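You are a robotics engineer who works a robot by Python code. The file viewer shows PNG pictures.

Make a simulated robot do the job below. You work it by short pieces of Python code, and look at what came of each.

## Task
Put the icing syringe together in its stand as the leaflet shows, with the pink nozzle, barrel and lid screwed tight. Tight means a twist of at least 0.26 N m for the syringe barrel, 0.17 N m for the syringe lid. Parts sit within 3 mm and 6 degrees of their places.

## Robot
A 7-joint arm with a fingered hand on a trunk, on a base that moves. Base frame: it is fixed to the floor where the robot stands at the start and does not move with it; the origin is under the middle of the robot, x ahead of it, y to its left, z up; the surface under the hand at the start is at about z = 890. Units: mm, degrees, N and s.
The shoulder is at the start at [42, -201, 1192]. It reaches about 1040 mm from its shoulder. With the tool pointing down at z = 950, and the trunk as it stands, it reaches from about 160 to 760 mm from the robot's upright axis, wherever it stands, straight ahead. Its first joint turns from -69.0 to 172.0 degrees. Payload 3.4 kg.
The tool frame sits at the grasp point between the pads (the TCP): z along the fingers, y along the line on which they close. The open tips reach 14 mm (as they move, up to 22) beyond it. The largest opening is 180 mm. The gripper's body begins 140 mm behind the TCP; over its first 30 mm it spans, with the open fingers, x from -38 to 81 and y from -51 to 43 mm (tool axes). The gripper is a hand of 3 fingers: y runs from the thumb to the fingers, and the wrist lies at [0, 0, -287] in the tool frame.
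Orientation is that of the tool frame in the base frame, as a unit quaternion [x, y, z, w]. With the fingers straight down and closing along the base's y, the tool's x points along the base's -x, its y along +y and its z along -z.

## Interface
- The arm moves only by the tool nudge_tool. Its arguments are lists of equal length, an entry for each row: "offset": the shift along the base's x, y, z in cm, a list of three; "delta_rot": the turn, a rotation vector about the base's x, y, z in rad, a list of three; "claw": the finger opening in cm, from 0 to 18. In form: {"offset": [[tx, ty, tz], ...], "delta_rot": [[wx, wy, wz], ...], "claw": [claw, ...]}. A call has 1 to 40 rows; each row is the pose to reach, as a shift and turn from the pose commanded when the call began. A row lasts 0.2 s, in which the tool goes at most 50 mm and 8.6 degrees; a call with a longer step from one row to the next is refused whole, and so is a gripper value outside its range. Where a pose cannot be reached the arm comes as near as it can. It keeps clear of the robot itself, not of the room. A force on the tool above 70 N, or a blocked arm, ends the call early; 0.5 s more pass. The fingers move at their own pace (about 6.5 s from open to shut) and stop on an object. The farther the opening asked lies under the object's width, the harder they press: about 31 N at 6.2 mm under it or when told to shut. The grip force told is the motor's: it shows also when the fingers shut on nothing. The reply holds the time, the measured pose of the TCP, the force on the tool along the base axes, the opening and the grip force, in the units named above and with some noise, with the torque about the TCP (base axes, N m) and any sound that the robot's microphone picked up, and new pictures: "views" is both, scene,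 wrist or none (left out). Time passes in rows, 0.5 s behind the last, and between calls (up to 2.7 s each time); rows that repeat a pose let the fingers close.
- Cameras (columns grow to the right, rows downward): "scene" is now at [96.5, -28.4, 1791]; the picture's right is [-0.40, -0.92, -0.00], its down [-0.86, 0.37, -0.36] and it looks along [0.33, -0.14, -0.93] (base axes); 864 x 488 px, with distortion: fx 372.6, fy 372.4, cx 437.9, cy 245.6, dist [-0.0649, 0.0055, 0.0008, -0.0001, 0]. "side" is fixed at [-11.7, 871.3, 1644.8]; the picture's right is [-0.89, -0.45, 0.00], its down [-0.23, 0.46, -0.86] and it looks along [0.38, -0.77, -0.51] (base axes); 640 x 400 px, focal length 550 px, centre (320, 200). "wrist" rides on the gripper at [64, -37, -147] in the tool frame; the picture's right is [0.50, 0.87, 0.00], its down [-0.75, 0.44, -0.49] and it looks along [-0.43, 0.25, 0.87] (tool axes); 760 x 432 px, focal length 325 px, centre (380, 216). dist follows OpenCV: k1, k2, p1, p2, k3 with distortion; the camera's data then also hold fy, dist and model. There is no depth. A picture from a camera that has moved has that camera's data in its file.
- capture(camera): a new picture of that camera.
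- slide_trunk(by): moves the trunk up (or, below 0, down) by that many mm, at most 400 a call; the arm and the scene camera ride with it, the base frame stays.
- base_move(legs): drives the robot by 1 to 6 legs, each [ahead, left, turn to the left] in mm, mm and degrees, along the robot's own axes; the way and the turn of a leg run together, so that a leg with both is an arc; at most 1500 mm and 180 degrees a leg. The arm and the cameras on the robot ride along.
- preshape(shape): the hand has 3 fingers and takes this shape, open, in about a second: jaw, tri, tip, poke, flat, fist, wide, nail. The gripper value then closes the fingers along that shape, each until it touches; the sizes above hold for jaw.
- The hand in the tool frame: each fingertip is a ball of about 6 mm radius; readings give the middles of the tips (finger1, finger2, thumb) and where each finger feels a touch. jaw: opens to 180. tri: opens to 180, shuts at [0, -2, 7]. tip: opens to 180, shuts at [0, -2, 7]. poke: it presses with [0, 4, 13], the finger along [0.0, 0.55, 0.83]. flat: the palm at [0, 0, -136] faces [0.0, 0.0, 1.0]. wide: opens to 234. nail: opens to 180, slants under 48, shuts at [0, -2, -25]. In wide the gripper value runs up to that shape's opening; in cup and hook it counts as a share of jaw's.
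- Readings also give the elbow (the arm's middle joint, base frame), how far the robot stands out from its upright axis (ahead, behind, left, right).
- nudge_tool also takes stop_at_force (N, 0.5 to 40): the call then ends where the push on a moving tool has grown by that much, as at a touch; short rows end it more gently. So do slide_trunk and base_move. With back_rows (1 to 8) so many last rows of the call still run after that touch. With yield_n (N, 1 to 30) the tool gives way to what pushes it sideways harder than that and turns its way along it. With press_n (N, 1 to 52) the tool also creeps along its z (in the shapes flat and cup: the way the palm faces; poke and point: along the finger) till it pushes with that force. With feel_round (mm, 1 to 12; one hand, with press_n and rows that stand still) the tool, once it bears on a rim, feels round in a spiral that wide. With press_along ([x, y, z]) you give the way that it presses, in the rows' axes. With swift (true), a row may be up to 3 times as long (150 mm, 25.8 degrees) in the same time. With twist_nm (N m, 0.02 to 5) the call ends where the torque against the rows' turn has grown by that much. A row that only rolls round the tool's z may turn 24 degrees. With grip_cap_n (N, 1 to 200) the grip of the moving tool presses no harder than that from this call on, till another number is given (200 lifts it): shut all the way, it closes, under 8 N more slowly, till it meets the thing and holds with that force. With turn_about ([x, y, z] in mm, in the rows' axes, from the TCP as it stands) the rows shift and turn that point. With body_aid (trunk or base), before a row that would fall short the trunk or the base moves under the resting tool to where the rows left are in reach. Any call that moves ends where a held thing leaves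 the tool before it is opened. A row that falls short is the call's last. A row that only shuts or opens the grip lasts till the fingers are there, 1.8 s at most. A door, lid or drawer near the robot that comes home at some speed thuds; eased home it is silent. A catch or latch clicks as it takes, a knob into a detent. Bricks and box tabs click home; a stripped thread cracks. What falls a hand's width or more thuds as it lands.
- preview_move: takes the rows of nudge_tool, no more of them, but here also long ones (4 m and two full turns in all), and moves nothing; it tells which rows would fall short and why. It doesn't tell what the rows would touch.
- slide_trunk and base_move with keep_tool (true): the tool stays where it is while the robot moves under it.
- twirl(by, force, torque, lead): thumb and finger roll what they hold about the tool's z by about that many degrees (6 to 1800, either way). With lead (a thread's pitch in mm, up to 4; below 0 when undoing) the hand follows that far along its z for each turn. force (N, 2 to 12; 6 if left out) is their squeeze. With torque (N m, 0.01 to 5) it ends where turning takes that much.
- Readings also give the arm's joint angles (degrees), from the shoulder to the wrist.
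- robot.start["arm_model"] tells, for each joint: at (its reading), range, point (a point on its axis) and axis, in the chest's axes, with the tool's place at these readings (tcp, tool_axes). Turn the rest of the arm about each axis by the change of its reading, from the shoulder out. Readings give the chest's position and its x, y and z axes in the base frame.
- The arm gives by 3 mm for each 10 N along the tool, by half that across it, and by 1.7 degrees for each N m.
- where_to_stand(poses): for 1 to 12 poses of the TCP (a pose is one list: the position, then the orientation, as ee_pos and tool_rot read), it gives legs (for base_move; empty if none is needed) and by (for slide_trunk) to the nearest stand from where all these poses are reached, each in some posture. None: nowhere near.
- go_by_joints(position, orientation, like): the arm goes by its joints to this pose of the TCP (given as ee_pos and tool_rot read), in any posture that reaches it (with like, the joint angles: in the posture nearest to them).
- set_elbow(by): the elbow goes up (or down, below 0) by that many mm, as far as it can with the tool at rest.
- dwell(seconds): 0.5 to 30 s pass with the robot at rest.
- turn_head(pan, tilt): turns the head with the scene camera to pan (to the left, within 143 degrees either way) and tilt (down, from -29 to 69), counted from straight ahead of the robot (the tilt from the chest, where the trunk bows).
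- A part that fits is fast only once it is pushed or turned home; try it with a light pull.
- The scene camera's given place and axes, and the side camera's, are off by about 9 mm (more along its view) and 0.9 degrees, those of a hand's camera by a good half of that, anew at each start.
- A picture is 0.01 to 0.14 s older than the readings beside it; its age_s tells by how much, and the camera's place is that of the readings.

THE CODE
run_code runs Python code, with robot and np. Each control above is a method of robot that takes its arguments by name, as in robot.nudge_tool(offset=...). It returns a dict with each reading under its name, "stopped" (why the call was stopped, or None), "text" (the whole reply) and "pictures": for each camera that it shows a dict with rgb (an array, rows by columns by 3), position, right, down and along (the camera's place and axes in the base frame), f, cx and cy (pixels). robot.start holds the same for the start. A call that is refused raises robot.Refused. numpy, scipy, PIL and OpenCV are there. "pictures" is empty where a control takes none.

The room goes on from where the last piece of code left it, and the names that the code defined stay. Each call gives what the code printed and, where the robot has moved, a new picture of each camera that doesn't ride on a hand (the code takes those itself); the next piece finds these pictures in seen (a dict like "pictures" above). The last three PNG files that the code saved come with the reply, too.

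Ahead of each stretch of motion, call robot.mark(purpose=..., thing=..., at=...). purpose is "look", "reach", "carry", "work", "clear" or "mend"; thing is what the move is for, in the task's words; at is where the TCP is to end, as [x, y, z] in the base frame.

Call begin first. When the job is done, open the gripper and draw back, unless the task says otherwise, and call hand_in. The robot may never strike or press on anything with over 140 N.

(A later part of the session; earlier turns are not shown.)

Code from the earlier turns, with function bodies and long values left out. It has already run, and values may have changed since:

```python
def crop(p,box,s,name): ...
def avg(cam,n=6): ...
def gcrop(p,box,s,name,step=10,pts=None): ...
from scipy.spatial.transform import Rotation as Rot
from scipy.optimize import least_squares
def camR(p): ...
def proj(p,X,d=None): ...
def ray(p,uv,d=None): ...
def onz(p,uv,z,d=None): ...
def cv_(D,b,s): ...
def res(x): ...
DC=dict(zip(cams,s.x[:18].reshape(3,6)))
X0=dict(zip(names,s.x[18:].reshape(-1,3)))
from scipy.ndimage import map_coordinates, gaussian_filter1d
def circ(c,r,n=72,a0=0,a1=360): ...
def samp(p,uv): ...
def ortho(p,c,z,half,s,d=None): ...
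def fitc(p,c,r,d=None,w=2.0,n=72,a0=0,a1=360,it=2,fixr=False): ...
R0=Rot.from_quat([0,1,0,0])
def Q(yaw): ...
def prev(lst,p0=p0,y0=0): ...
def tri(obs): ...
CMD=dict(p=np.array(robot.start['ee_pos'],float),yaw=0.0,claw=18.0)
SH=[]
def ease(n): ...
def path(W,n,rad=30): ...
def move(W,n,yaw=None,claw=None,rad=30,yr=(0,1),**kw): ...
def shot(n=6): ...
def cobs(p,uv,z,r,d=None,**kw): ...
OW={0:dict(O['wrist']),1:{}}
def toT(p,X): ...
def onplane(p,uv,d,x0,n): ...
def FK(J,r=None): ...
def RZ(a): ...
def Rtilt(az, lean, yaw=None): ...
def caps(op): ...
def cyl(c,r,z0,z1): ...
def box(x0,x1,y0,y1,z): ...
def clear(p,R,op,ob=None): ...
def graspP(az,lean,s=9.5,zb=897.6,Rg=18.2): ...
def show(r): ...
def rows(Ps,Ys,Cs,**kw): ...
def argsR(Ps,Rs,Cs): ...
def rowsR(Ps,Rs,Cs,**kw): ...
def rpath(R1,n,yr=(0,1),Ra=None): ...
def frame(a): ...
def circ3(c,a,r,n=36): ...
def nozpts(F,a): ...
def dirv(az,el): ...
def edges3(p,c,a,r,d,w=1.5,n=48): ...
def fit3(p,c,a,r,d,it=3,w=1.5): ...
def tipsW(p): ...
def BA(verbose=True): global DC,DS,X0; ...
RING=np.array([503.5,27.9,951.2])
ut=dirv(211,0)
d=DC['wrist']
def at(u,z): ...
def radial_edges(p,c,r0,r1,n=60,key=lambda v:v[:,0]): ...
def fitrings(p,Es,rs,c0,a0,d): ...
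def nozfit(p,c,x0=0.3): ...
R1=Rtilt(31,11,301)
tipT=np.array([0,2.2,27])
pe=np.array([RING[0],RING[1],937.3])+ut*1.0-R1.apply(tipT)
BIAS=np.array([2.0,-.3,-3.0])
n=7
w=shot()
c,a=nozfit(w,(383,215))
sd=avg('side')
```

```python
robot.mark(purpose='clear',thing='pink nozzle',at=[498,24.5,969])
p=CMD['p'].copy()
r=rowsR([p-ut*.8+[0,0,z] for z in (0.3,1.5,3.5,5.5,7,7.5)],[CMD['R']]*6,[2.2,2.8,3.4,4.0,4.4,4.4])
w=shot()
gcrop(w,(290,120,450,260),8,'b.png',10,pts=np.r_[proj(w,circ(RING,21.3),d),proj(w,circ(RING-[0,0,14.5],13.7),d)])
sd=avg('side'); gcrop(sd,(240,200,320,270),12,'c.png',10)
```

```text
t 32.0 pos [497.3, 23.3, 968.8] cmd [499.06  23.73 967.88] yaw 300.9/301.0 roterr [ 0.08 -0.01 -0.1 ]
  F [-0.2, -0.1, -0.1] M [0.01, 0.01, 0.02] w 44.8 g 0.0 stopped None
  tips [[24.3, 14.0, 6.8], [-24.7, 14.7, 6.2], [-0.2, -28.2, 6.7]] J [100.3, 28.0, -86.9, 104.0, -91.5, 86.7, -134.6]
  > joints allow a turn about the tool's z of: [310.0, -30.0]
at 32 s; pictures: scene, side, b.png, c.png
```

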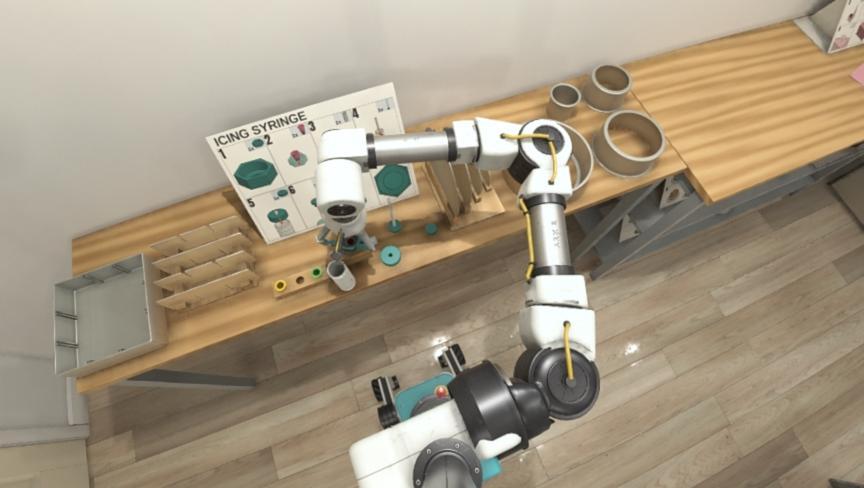

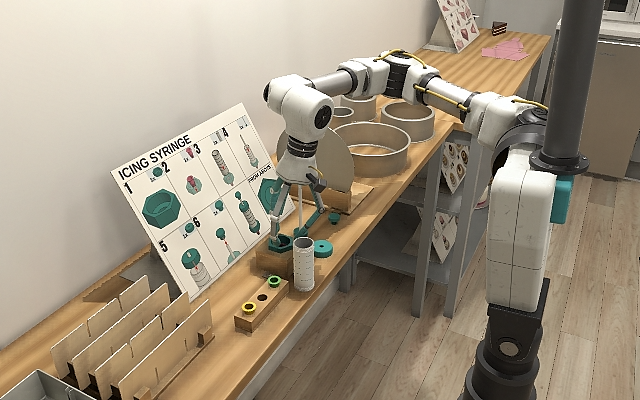

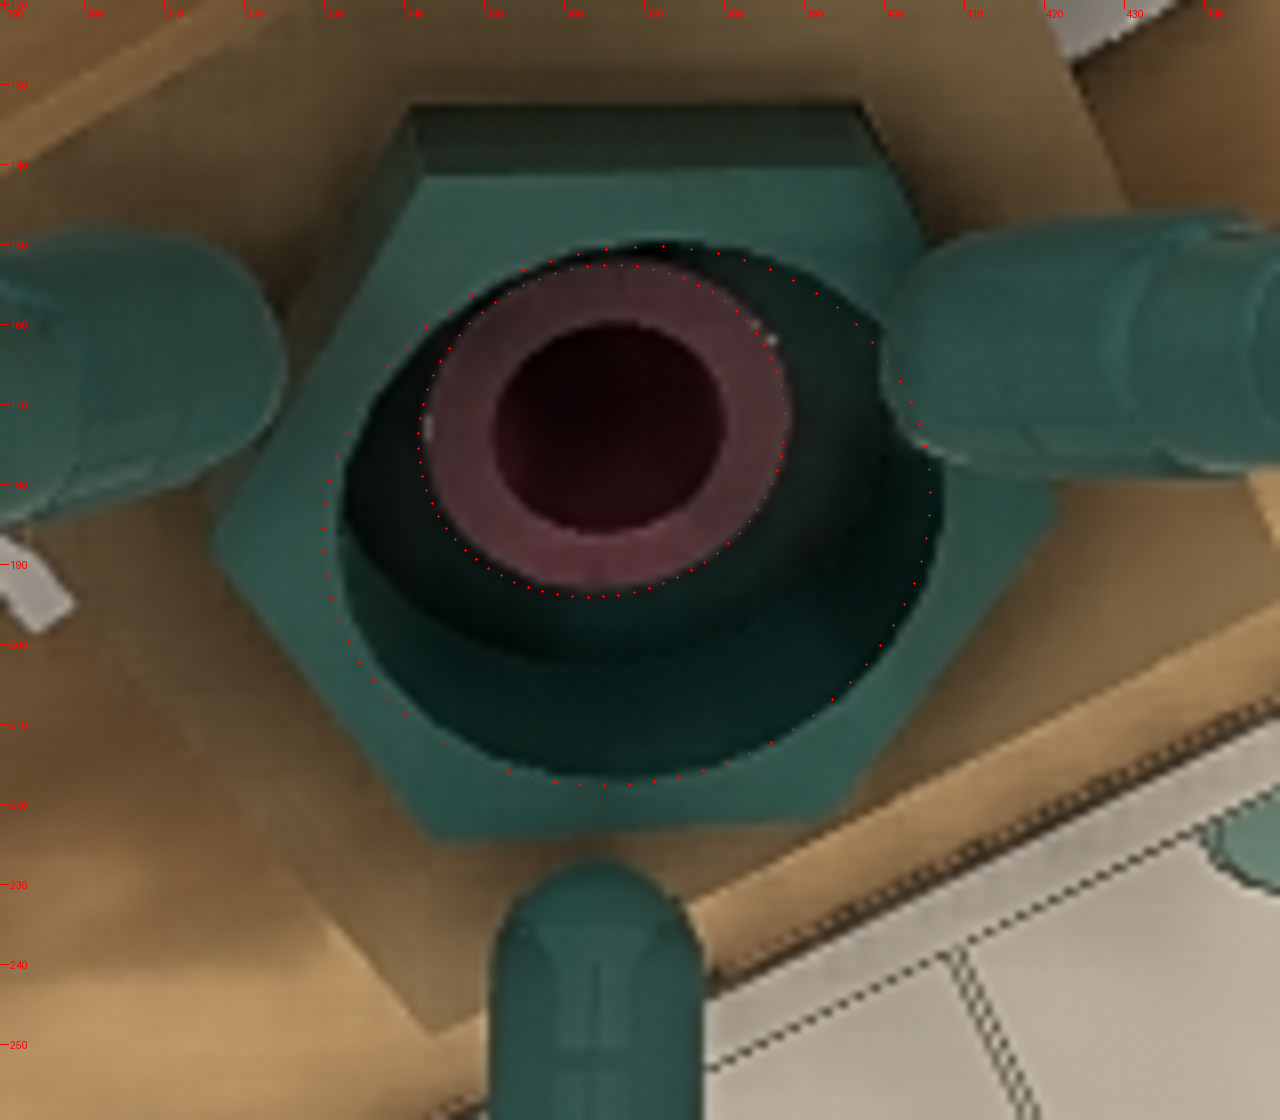

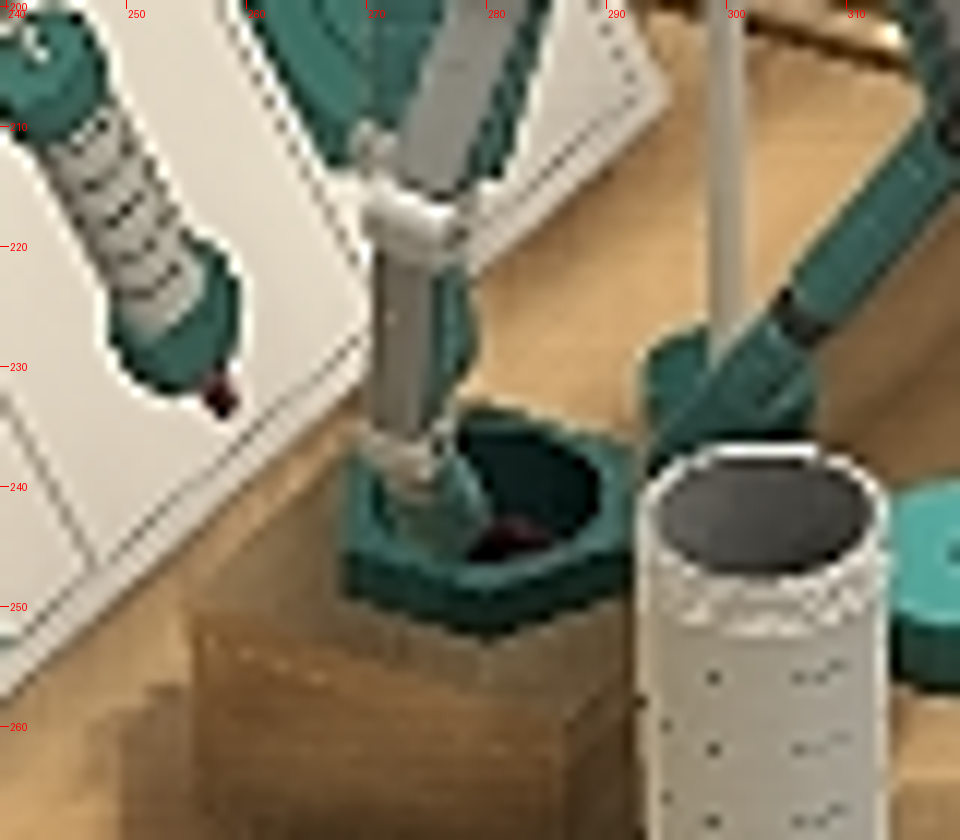

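```python
print(fitc(w,RING,21.3,d,w=1.5),fitc(w,RING-[0,0,14.5],8.6,d,w=1.5))
BAR=np.array([422.7,72.7,1001.5]); BIAS=np.array([1.5,0,-2.0])
n=14; R1=RZ(322)*R0
Ps=path([CMD['p']+[-8,-2,78],BAR+BIAS+[0,0,46],BAR+BIAS+[0,0,28]],n,30); Rs=rpath(R1,n,(0.1,.8))
print([clear(p-BIAS,R,72)[0] for p,R in zip(Ps,Rs)])
robot.mark(purpose='reach',thing='syringe barrel',at=[422.7,72.7,974])
CMD['yaw']=322; r=rowsR(Ps,Rs,[4.4]*2+[7.2]*(n-2))
w=shot(); print(fitc(w,BAR,18.5,d,w=1.5,it=3),fitc(w,BAR,20.8,d,w=1.,it=3))
gcrop(w,(260,80,480,280),6,'b.png',10,pts=np.r_[proj(w,circ(BAR,18.5),d),proj(w,circ([*BAR[:2],890],20.8),d)])
```

```text
(array([503.69,  28.94, 951.2 ]), np.float64(21.268418766047464), np.float64(0.0699491134764223)) (array([503.27,  28.53, 936.7 ]), np.float64(8.668476499970366), np.float64(0.056043646965468596))
[(8.2, 'stand', 'thd'), (13.8, 'ring', 'thd'), (21.4, 'ring', 'thd'), (33.4, 'ring', 'thd'), (37.9, 'barrel', 'f1d'), (38.5, 'barrel', 'f1d'), (36.7, 'barrel', 'f1d'), (32.4, 'barrel', 'f1d'), (30.8, 'barrel', 'f1d'), (30.5, 'barrel', 'f1d'), (30.7, 'barrel', 'f1d'), (27.3, 'barrel', 'f1d'), (22.7, 'barrel', 'f1d'), (21.3, 'barrel', 'f1d')]
t 35.4 pos [420.8, 71.8, 1028.0] cmd [ 424.2   72.7 1027.5] yaw 322.2/322.0 roterr [ 0.11 -0.04  0.19]
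  F [1.1, -0.2, 0.2] M [0.02, 0.01, -0.01] w 71.1 g 0.0 stopped None
  tips [[35.4, 21.4, 7.2], [-35.3, 21.1, 7.8], [0.2, -42.7, 7.1]] J [104.8, 16.3, -83.9, 98.6, -78.7, 97.4, -148.5]
  > joints allow a turn about the tool's z of: [360.0, -20.0]
(array([ 422.31,   73.46, 1001.5 ]), np.float64(18.33808806233152), np.float64(0.12145336408603136)) (array([ 422.47,   73.36, 1001.5 ]), np.float64(20.781985782173233), np.float64(0.16368052790840437))
at 35 s; pictures: scene, side, b.png
```

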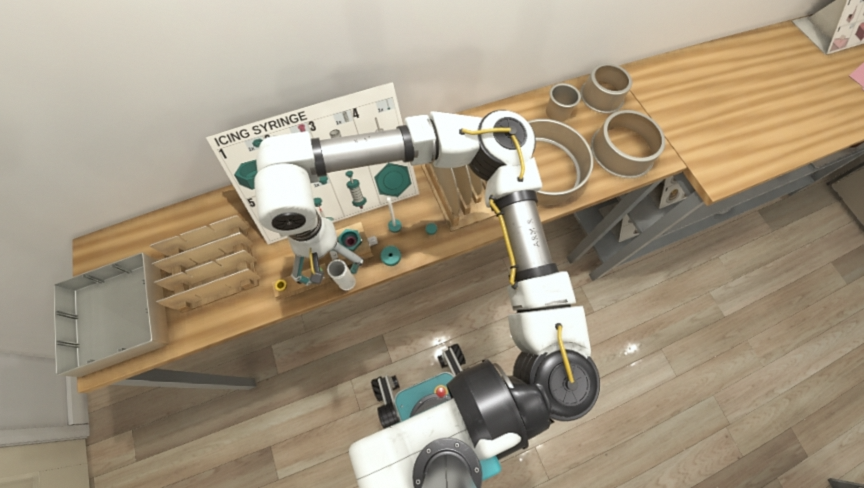

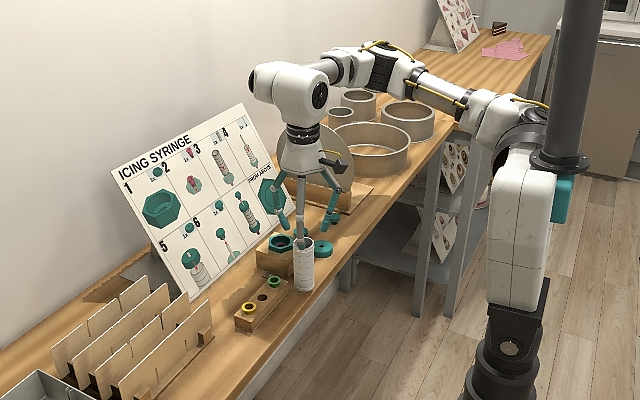

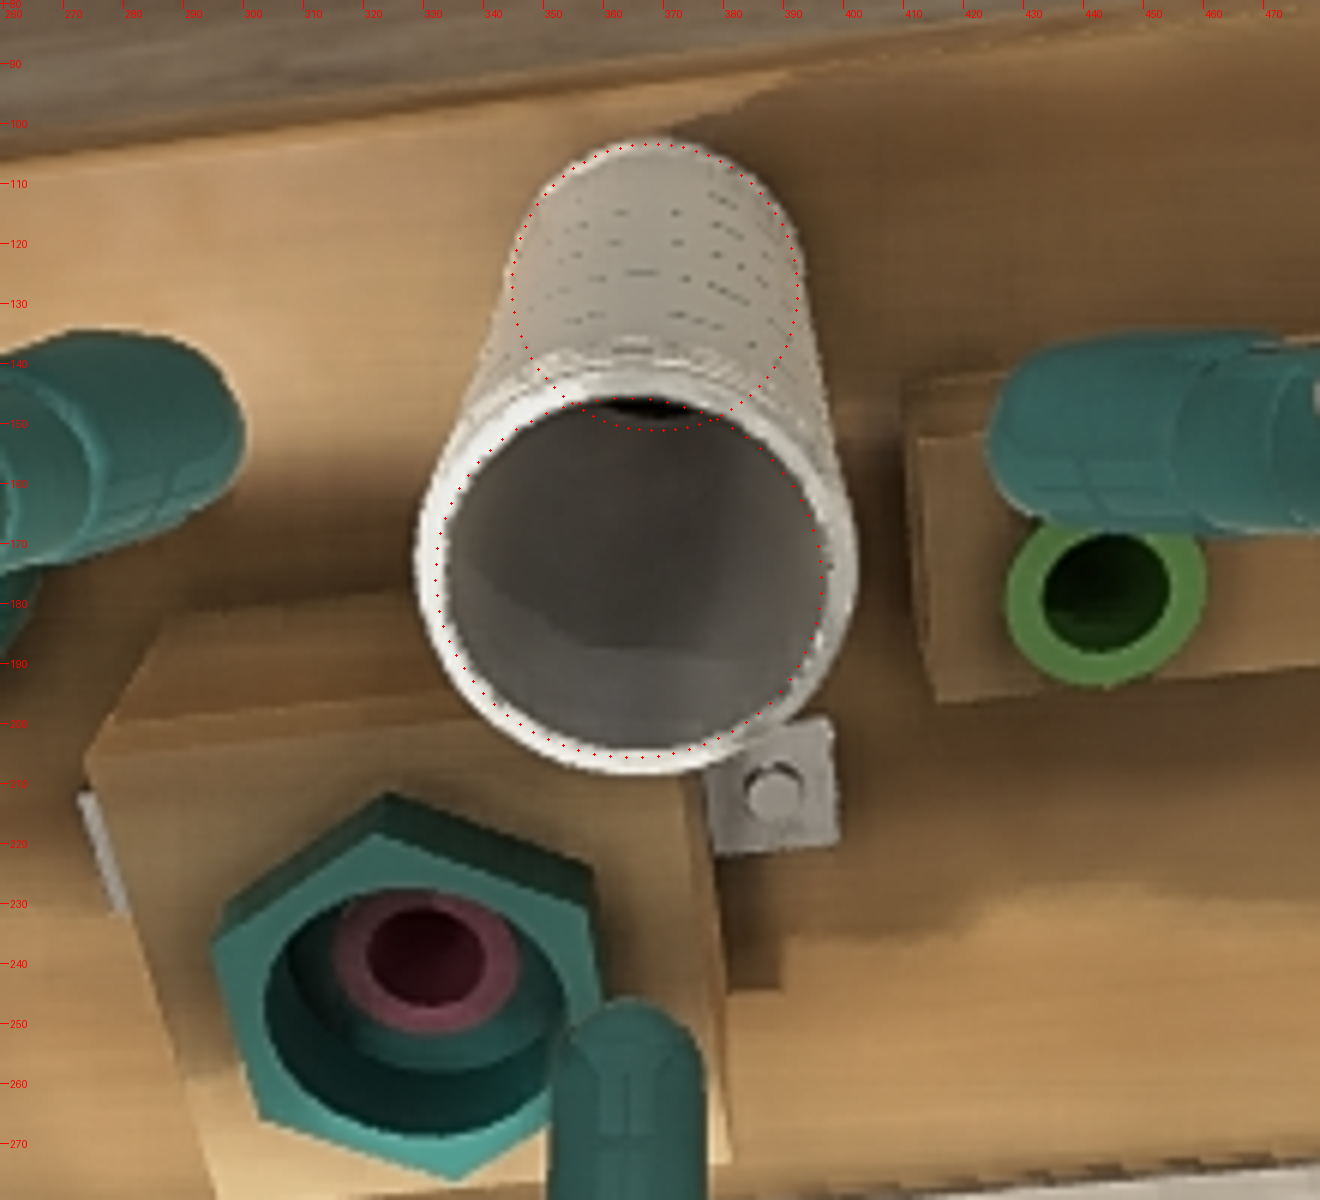

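```python
i=len(SH)-1; OW[i]={}
for k,r_ in [('green',8.6),('ring',21.3),('barrel',18.4)]:
    OW[i][k]=cobs(w,proj(w,X0[k],d)[0],X0[k][2],r_,d,w=1.2,it=3)
robot.mark(purpose='reach',thing='syringe barrel',at=[422.5,73.1,974])
r=move([[425.5,73.8,1010],[425.5,73.8,973.5]],8,rad=10)
w=shot(); print(fitc(w,BAR,18.5,d,w=1.5,it=3))
gcrop(w,(260,100,480,300),5,'b.png',10,pts=np.r_[proj(w,circ([*w['ee'][:2],1001.5],18.5),d),proj(w,circ([*w['ee'][:2],890],20.8),d)])
```

```text
[460.89 129.36 931.58] 8.61 0.1
[502.89  28.17 951.03] 21.11 0.14
[ 422.34   73.45 1001.43] 18.34 0.11
t 37.4 pos [424.1, 74.0, 976.1] cmd [425.5  73.8 973.5] yaw 322.2/322.0 roterr [ 0.11 -0.04  0.19]
  F [0.4, 0.3, -1.3] M [0.03, 0.01, 0.02] w 71.1 g 0.0 stopped None
  tips [[35.4, 21.4, 7.2], [-35.3, 21.1, 7.8], [0.2, -42.7, 7.1]] J [100.5, 16.4, -86.8, 100.1, -83.3, 93.9, -148.0]
  > joints allow a turn about the tool's z of: [350.0, -20.0]
(array([ 423.11,   73.15, 1001.5 ]), np.float64(18.28889094729203), np.float64(0.061666489891193166))
at 37 s; pictures: scene, side, b.png
```

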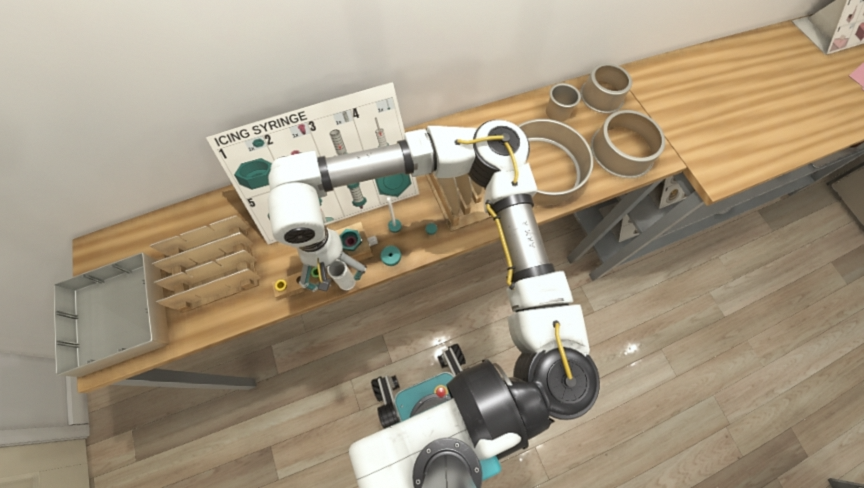

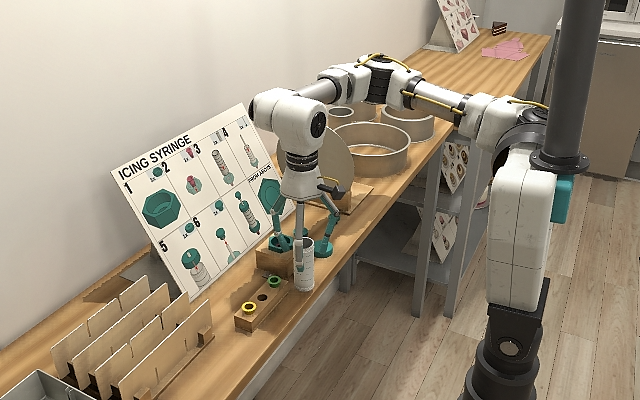

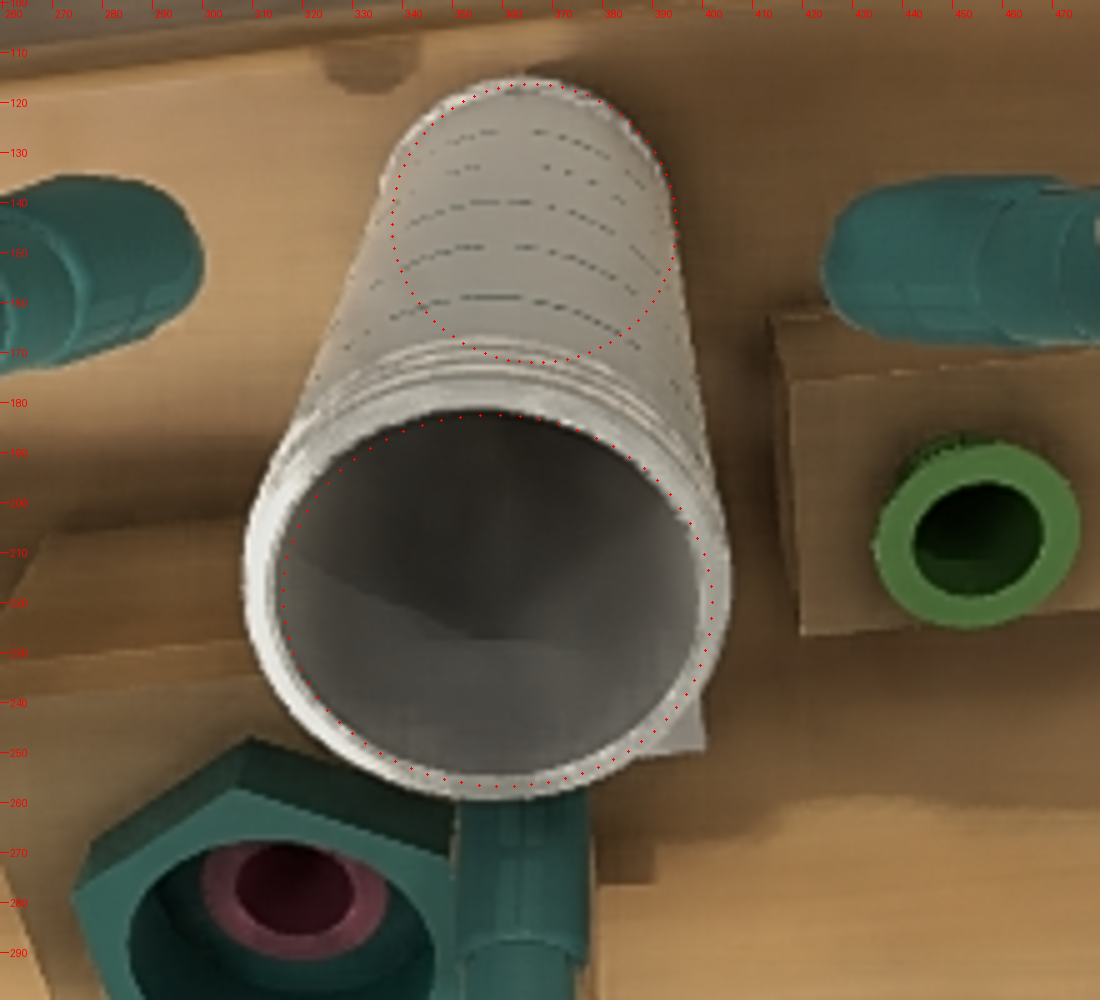

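```python
robot.mark(purpose='reach',thing='syringe barrel',at=[423,73.1,976])
p=CMD['p']+[-1.0,-.8,0]
r=rows([p]*5,[322]*5,[6.0,4.6,0,0,0],grip_cap_n=25)
w=shot(); print(fitc(w,BAR,18.5,d,w=1.5,it=3))
gcrop(w,(260,100,480,300),5,'b.png',10,pts=np.r_[proj(w,circ([*w['ee'][:2],1001.5],18.5),d),proj(w,circ([*w['ee'][:2],890],20.8),d)])
```

```text
t 38.9 pos [422.2, 72.6, 975.7] cmd [424.5  73.  973.5] yaw 322.2/322.0 roterr [ 0.11 -0.04  0.19]
  F [0.4, -0.2, 0.2] M [0.0, 0.01, 0.0] w 42.7 g 24.9 stopped None
  tips [[19.6, 11.8, 6.4], [-20.7, 14.1, 5.6], [0.4, -23.9, 5.2]] J [100.5, 16.5, -86.7, 100.4, -83.3, 93.9, -147.8]
  > mean force: [-0.34, -0.16, 0.21]
  > touch: [[16.9, 11.2, 5.9], [-18.6, 11.7, 6.0], [0.3, -20.3, 5.3]]
  > joints allow a turn about the tool's z of: [350.0, -20.0]
(array([ 424.75,   74.01, 1001.5 ]), np.float64(19.7523161832262), np.float64(0.3033618712010586))
at 39 s; pictures: scene, side, b.png
```

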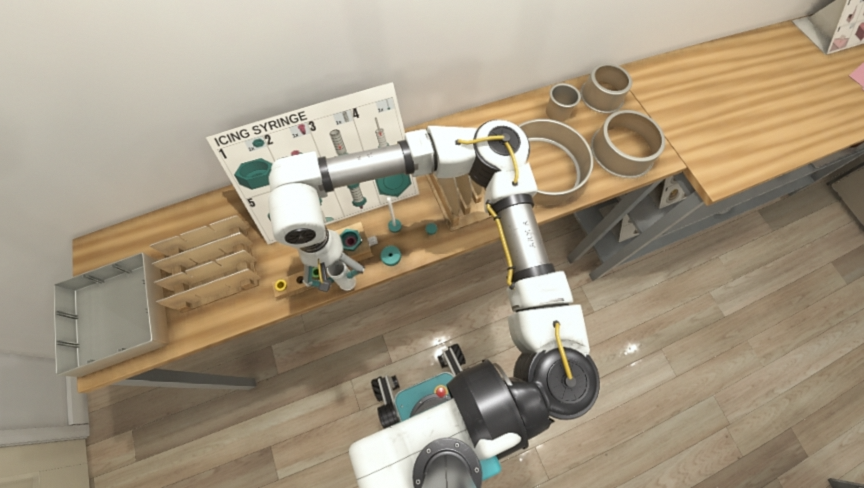

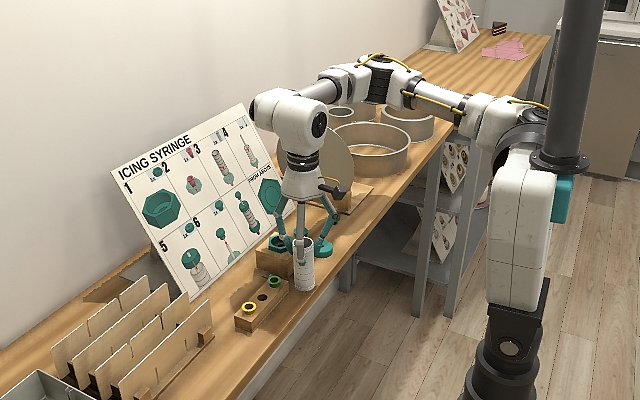

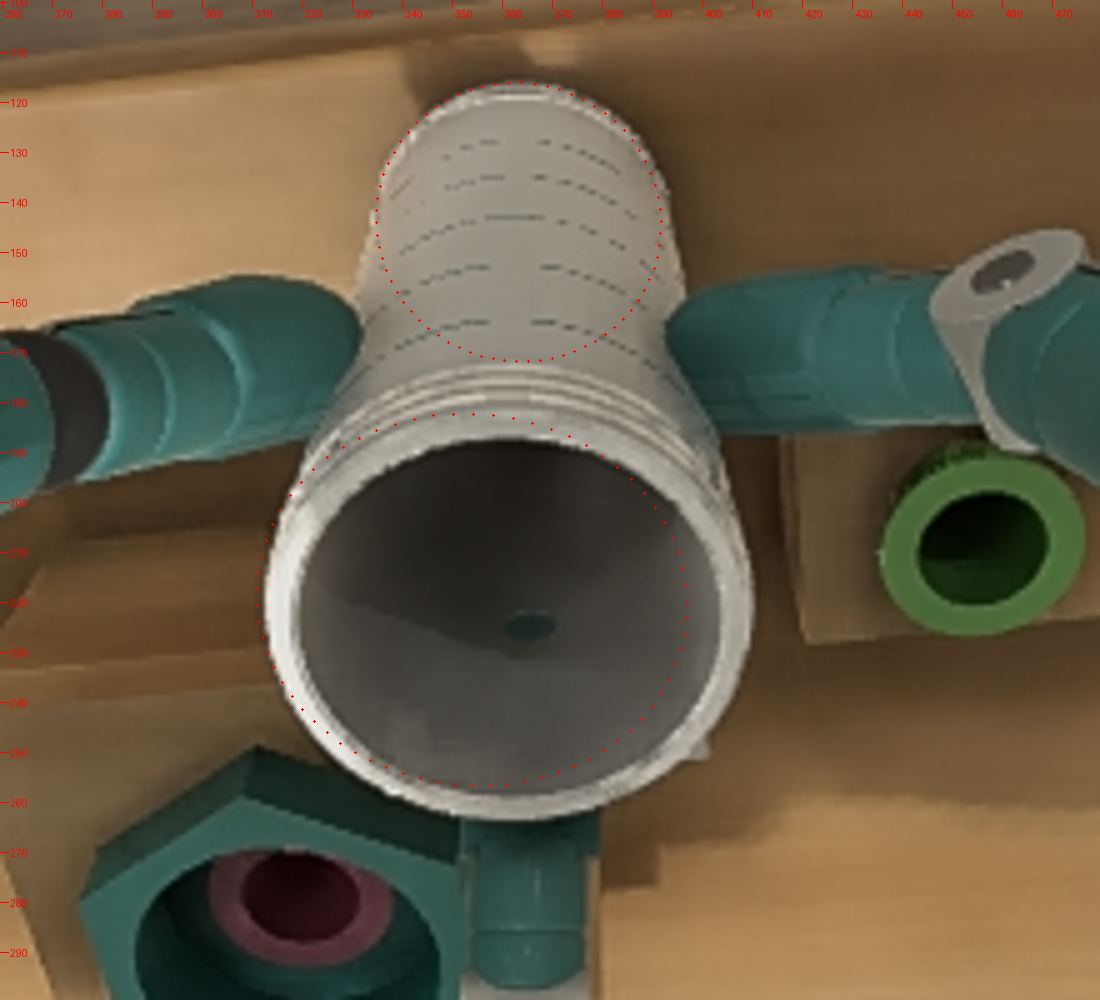

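```python
MT=np.array([toT(p,p['position']) for p in SH]); MR=Rot.from_matrix([Rot.from_quat(p['q']).as_matrix().T@camR(p) for p in SH]).mean()
print(MT.mean(0),MT.std(0)); MT=MT.mean(0)
def tcam(p):
    M=MR.as_matrix(); return dict(p,position=MT,right=M[:,0],down=M[:,1],along=M[:,2])
def eecam(p):
    R=Rot.from_matrix(camR(p))*MR.inv(); return p['position']-R.apply(MT),R
RING=np.array([503.4,28.2,951.2]); BIAS=np.array([2.2,0,-2.2])
pe=np.array([*RING[:2],951.2+86+12])
robot.mark(purpose='carry',thing='syringe barrel',at=[503.4,28.2,1028])
r=move([[*CMD['p'][:2],1062],pe+BIAS+[0,0,16],pe+BIAS],16,rad=22)
w=shot(); T=tcam(w); print(eecam(w)[0])
print(fitc(T,[0,2,-26],18.3,d,w=1.2,it=4))
gcrop(w,(280,90,450,280),6,'b.png',10,pts=np.r_[proj(T,circ([0,0,-26],18.3),d),proj(T,circ([0,0,86],20.8),d)])
sd=avg('side'); gcrop(sd,(235,160,325,270),10,'c.png',10)
```

```text
[  64.08  -36.99 -147.56] [0.66 1.28 0.67]
t 42.5 pos [504.4, 28.3, 1049.6] cmd [ 505.6   28.2 1047. ] yaw 322.2/322.0 roterr [ 0.11 -0.04  0.19]
  F [-0.4, -0.2, -1.1] M [0.0, -0.02, -0.02] w 43.1 g 25.1 stopped None
  tips [[18.2, 13.3, 5.6], [-21.2, 13.9, 6.2], [-0.1, -24.3, 6.1]] J [105.2, 20.3, -83.4, 87.5, -80.2, 100.8, -163.4]
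  > touch: [[16.3, 11.1, 4.9], [-19.2, 10.5, 6.3], [0.2, -20.8, 4.8]]
  > joints allow a turn about the tool's z of: [360.0, -10.0]
[ 504.97   28.91 1048.33]
(array([ -0.94,   0.84, -26.  ]), np.float64(18.25105260244907), np.float64(0.11457923444976359))
at 43 s; pictures: scene, side, b.png, c.png
```

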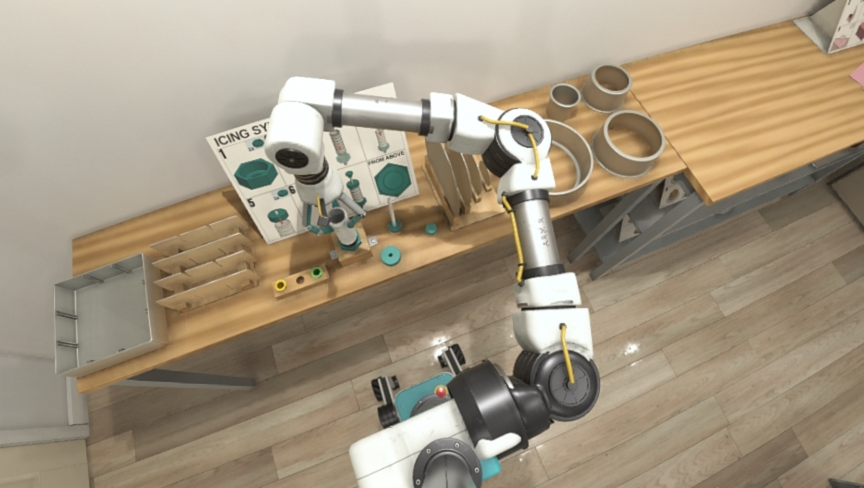

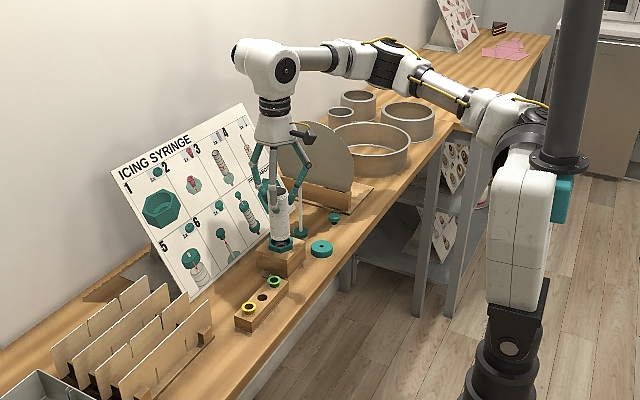

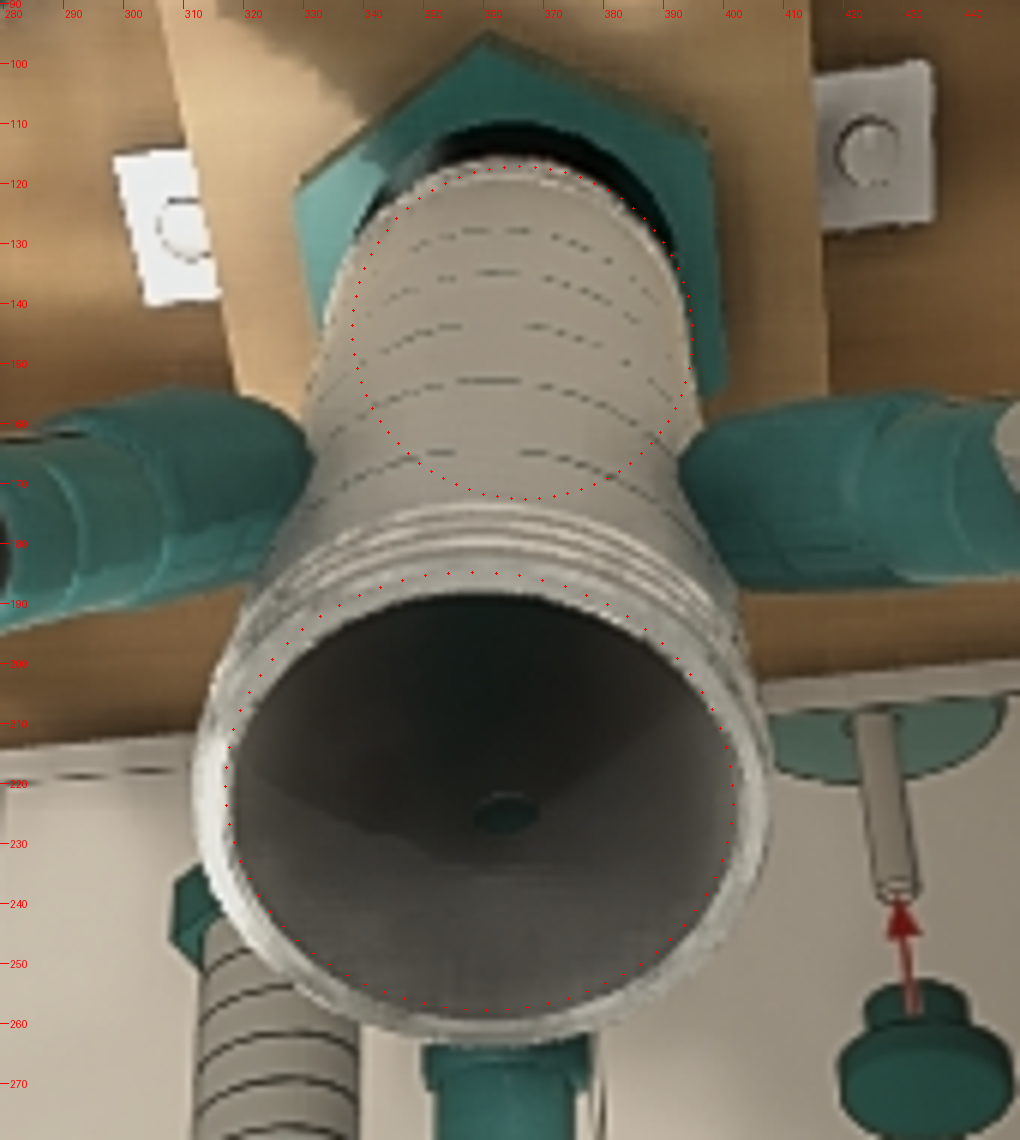

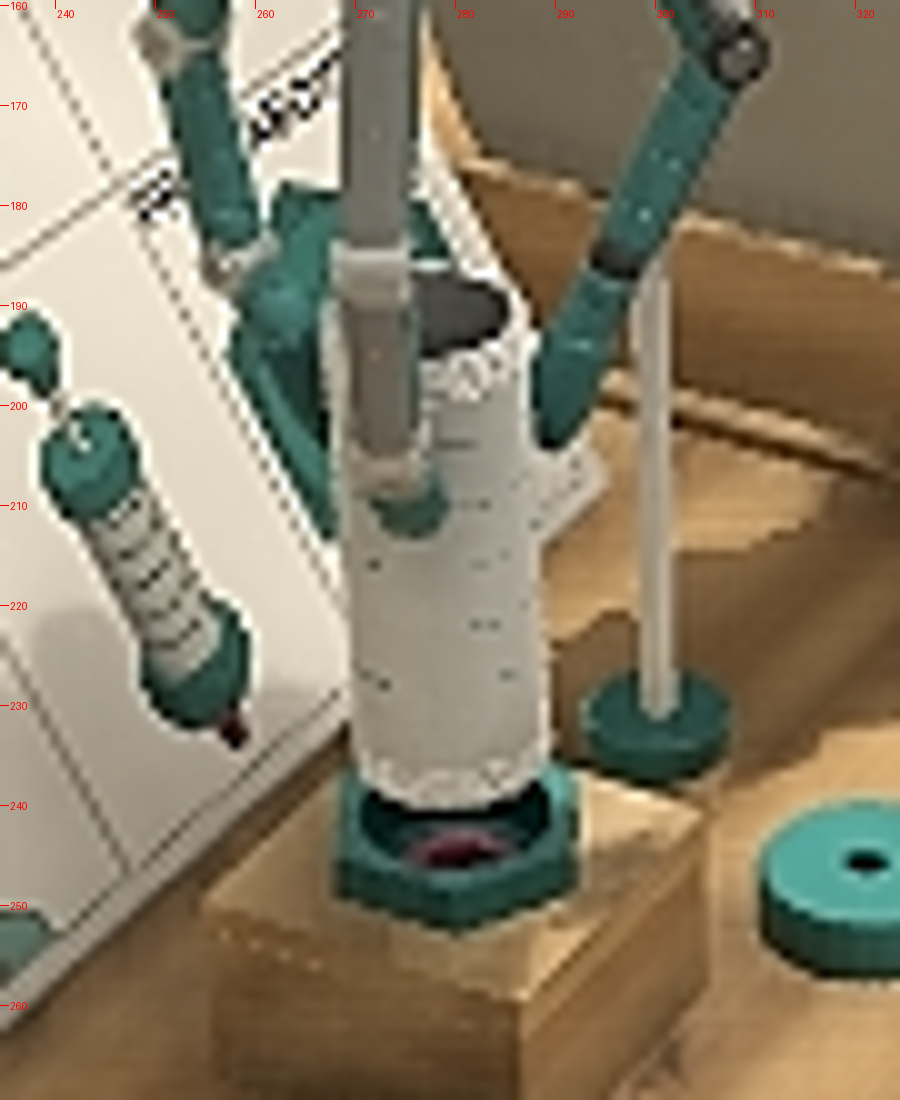

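```python
def key_edges(T,c,r,d,a0,a1,key,sign,w=3,n=40):
    E=[]
    for a in np.radians(np.linspace(a0,a1,n)):
        t=np.linspace(r-w-1,r+w+1,81); X=np.array(c)+np.c_[t*np.cos(a),t*np.sin(a),0*t]
        g=sign*gaussian_filter1d(key(samp(T,proj(T,X,d))),3,order=1); E.append(X[np.argmax(np.where(abs(t-r)<=w,g,-1e9))])
    return np.array(E)
def cfit(E,r=None):
    s=least_squares(lambda x:np.hypot(E[:,0]-x[0],E[:,1]-x[1])-(r or x[2]),[0,0,r or 20]); s=least_squares(lambda x:np.hypot(E[:,0]-x[0],E[:,1]-x[1])-(r or x[2]),s.x,loss='cauchy',f_scale=.2); return s.x
Eb=key_edges(T,[-.5,-1,84],21,d,-110,50,lambda v:v[:,0],-1); print('bottom',cfit(Eb))
Er=key_edges(T,[0,-1,98],21.3,d,-85,25,lambda v:v[:,1],1); print('ring',cfit(Er),cfit(Er,21.25))
print('hexN',onz(T,cv_(dict(a=(489,44)),(280,90),6)['a'],98,d),'pred',toT(w,X0['hN']),'ring pred',toT(w,RING))
print('tab',onz(T,cv_(dict(a=(934,219)),(280,90),6)['a'],1049.2-X0['tab'][2],d),'pred',toT(w,X0['tab']))
gcrop(w,(320,90,410,160),12,'b.png',10,pts=np.r_[proj(T,Eb,d),proj(T,Er,d)])
```

```text
bottom [-0.47 -1.89 21.68]
ring [ 1.36 -2.2  21.17] [ 1.28 -2.15 21.25]
hexN [[ 26.26 -19.6   98.  ]] pred [ 24.47 -19.36  98.88] ring pred [ 0.66 -0.88 98.4 ]
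tab [[ 28.8   54.31 155.36]] pred [ 27.5   55.11 155.89]
at 43 s; pictures: b.png
```

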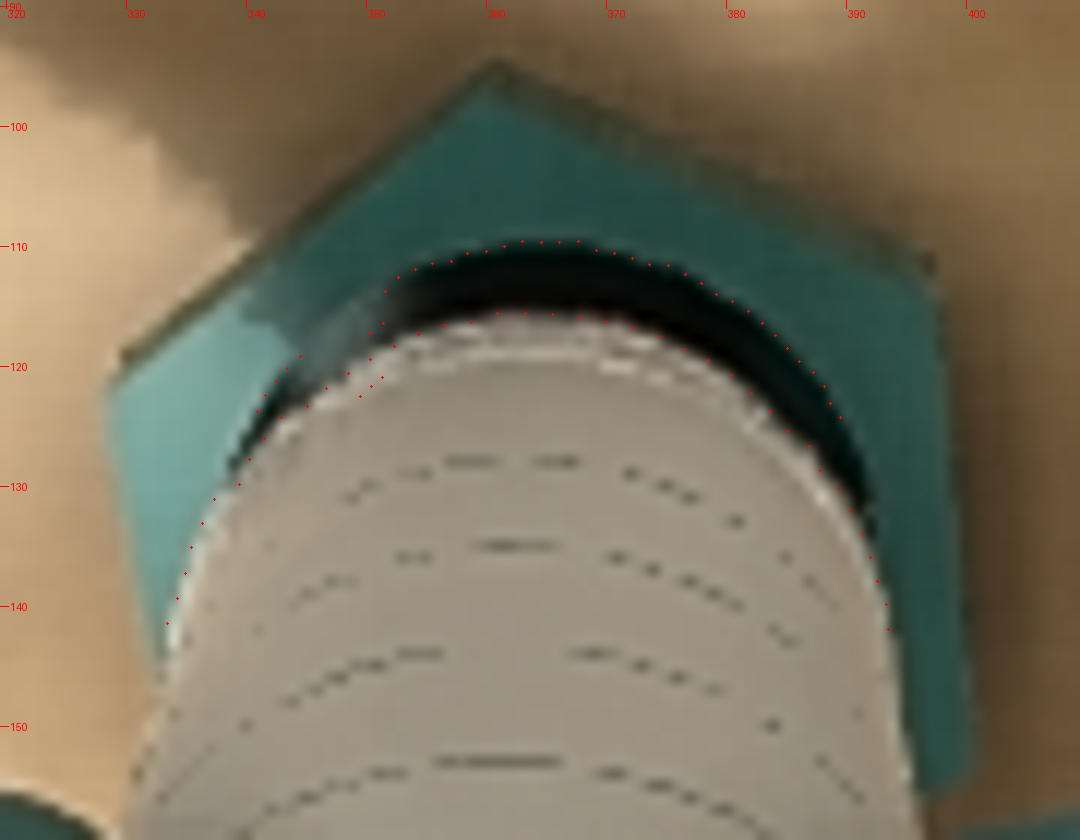

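```python
Ts=tcam(SH[-3]); b0=cfit(key_edges(Ts,[0,-1,84],21,d,-110,50,lambda v:v[:,2],-1)); t0=fitc(Ts,[0,-1,-26],18.3,d,w=1.2,it=4)[0]; print(b0,t0)
bias=b0[:2]-t0[:2]; top=np.array([-.94,.84,-26]); bot=np.r_[cfit(Eb)[:2]-bias*.7,86]; print(bias,bot)
aT=(bot-top)/np.linalg.norm(bot-top); aW=CMD['R'].apply(aT)
Rc=Rot.from_rotvec(np.cross(aW,[0,0,-1]))*CMD['R']; print('tilt',np.degrees(np.linalg.norm(aW[:2])))
AXC=CMD['p']+CMD['R'].apply([1.35,-2.1,98]); print('ring axis in command coordinates',AXC)
def tcp_for(zb): return np.array([AXC[0],AXC[1],zb])-Rc.apply(bot)
n=12; Ps=path([tcp_for(AXC[2]+6),tcp_for(AXC[2]-13)],n,3)
robot.mark(purpose='carry',thing='syringe barrel',at=[503.4,28.2,1028])
r=rowsR(Ps,rpath(Rc,n,(0,.3)),[0]*n,stop_at_force=5)
w=shot(); T=tcam(w); print(eecam(w)[0]); print(fitc(T,[0,2,-26],18.3,d,w=1.2,it=4))
gcrop(w,(280,90,450,280),6,'b.png',10)
sd=avg('side'); gcrop(sd,(235,160,325,270),10,'c.png',10)
```

```text
[ 0.07 -1.94 21.6 ] [  0.93  -1.8  -26.  ]
[-0.86 -0.14] [ 0.13 -1.79 86.  ]
tilt 1.453366156426617
ring axis in command coordinates [503.24  27.38 949.  ]
t 44.9 pos [500.8, 30.4, 1035.4] cmd [ 502.56   27.62 1022.02] yaw 321.9/322.0 roterr [ 0.18  0.35 -0.06]
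  F [1.0, 0.1, 2.0] M [-0.02, -0.01, -0.02] w 42.8 g 24.7 stopped stopped in row 10: the force on the tool changed by as much as was asked; the commanded pose now lies on the row's line, as far along as the tool got
  tips [[19.1, 11.6, 4.4], [-21.2, 13.9, 6.2], [-0.1, -24.3, 6.1]] J [103.9, 21.5, -83.5, 90.3, -81.6, 98.9, -162.0]
  > touch: [[16.8, 10.4, 5.5], [-16.8, 11.0, 6.1], [0.1, -21.1, 4.7]]
  > joints allow a turn about the tool's z of: [340.0, -10.0]
  > stopped in row 10: the force on the tool changed by as much as was asked; the commanded pose now lies on the row's line, as far along as the tool got
[ 500.25   30.31 1035.5 ]
(array([ -0.9 ,   0.42, -26.  ]), np.float64(18.28914027880991), np.float64(0.11716104261796012))
at 45 s; pictures: scene, side, b.png, c.png
```

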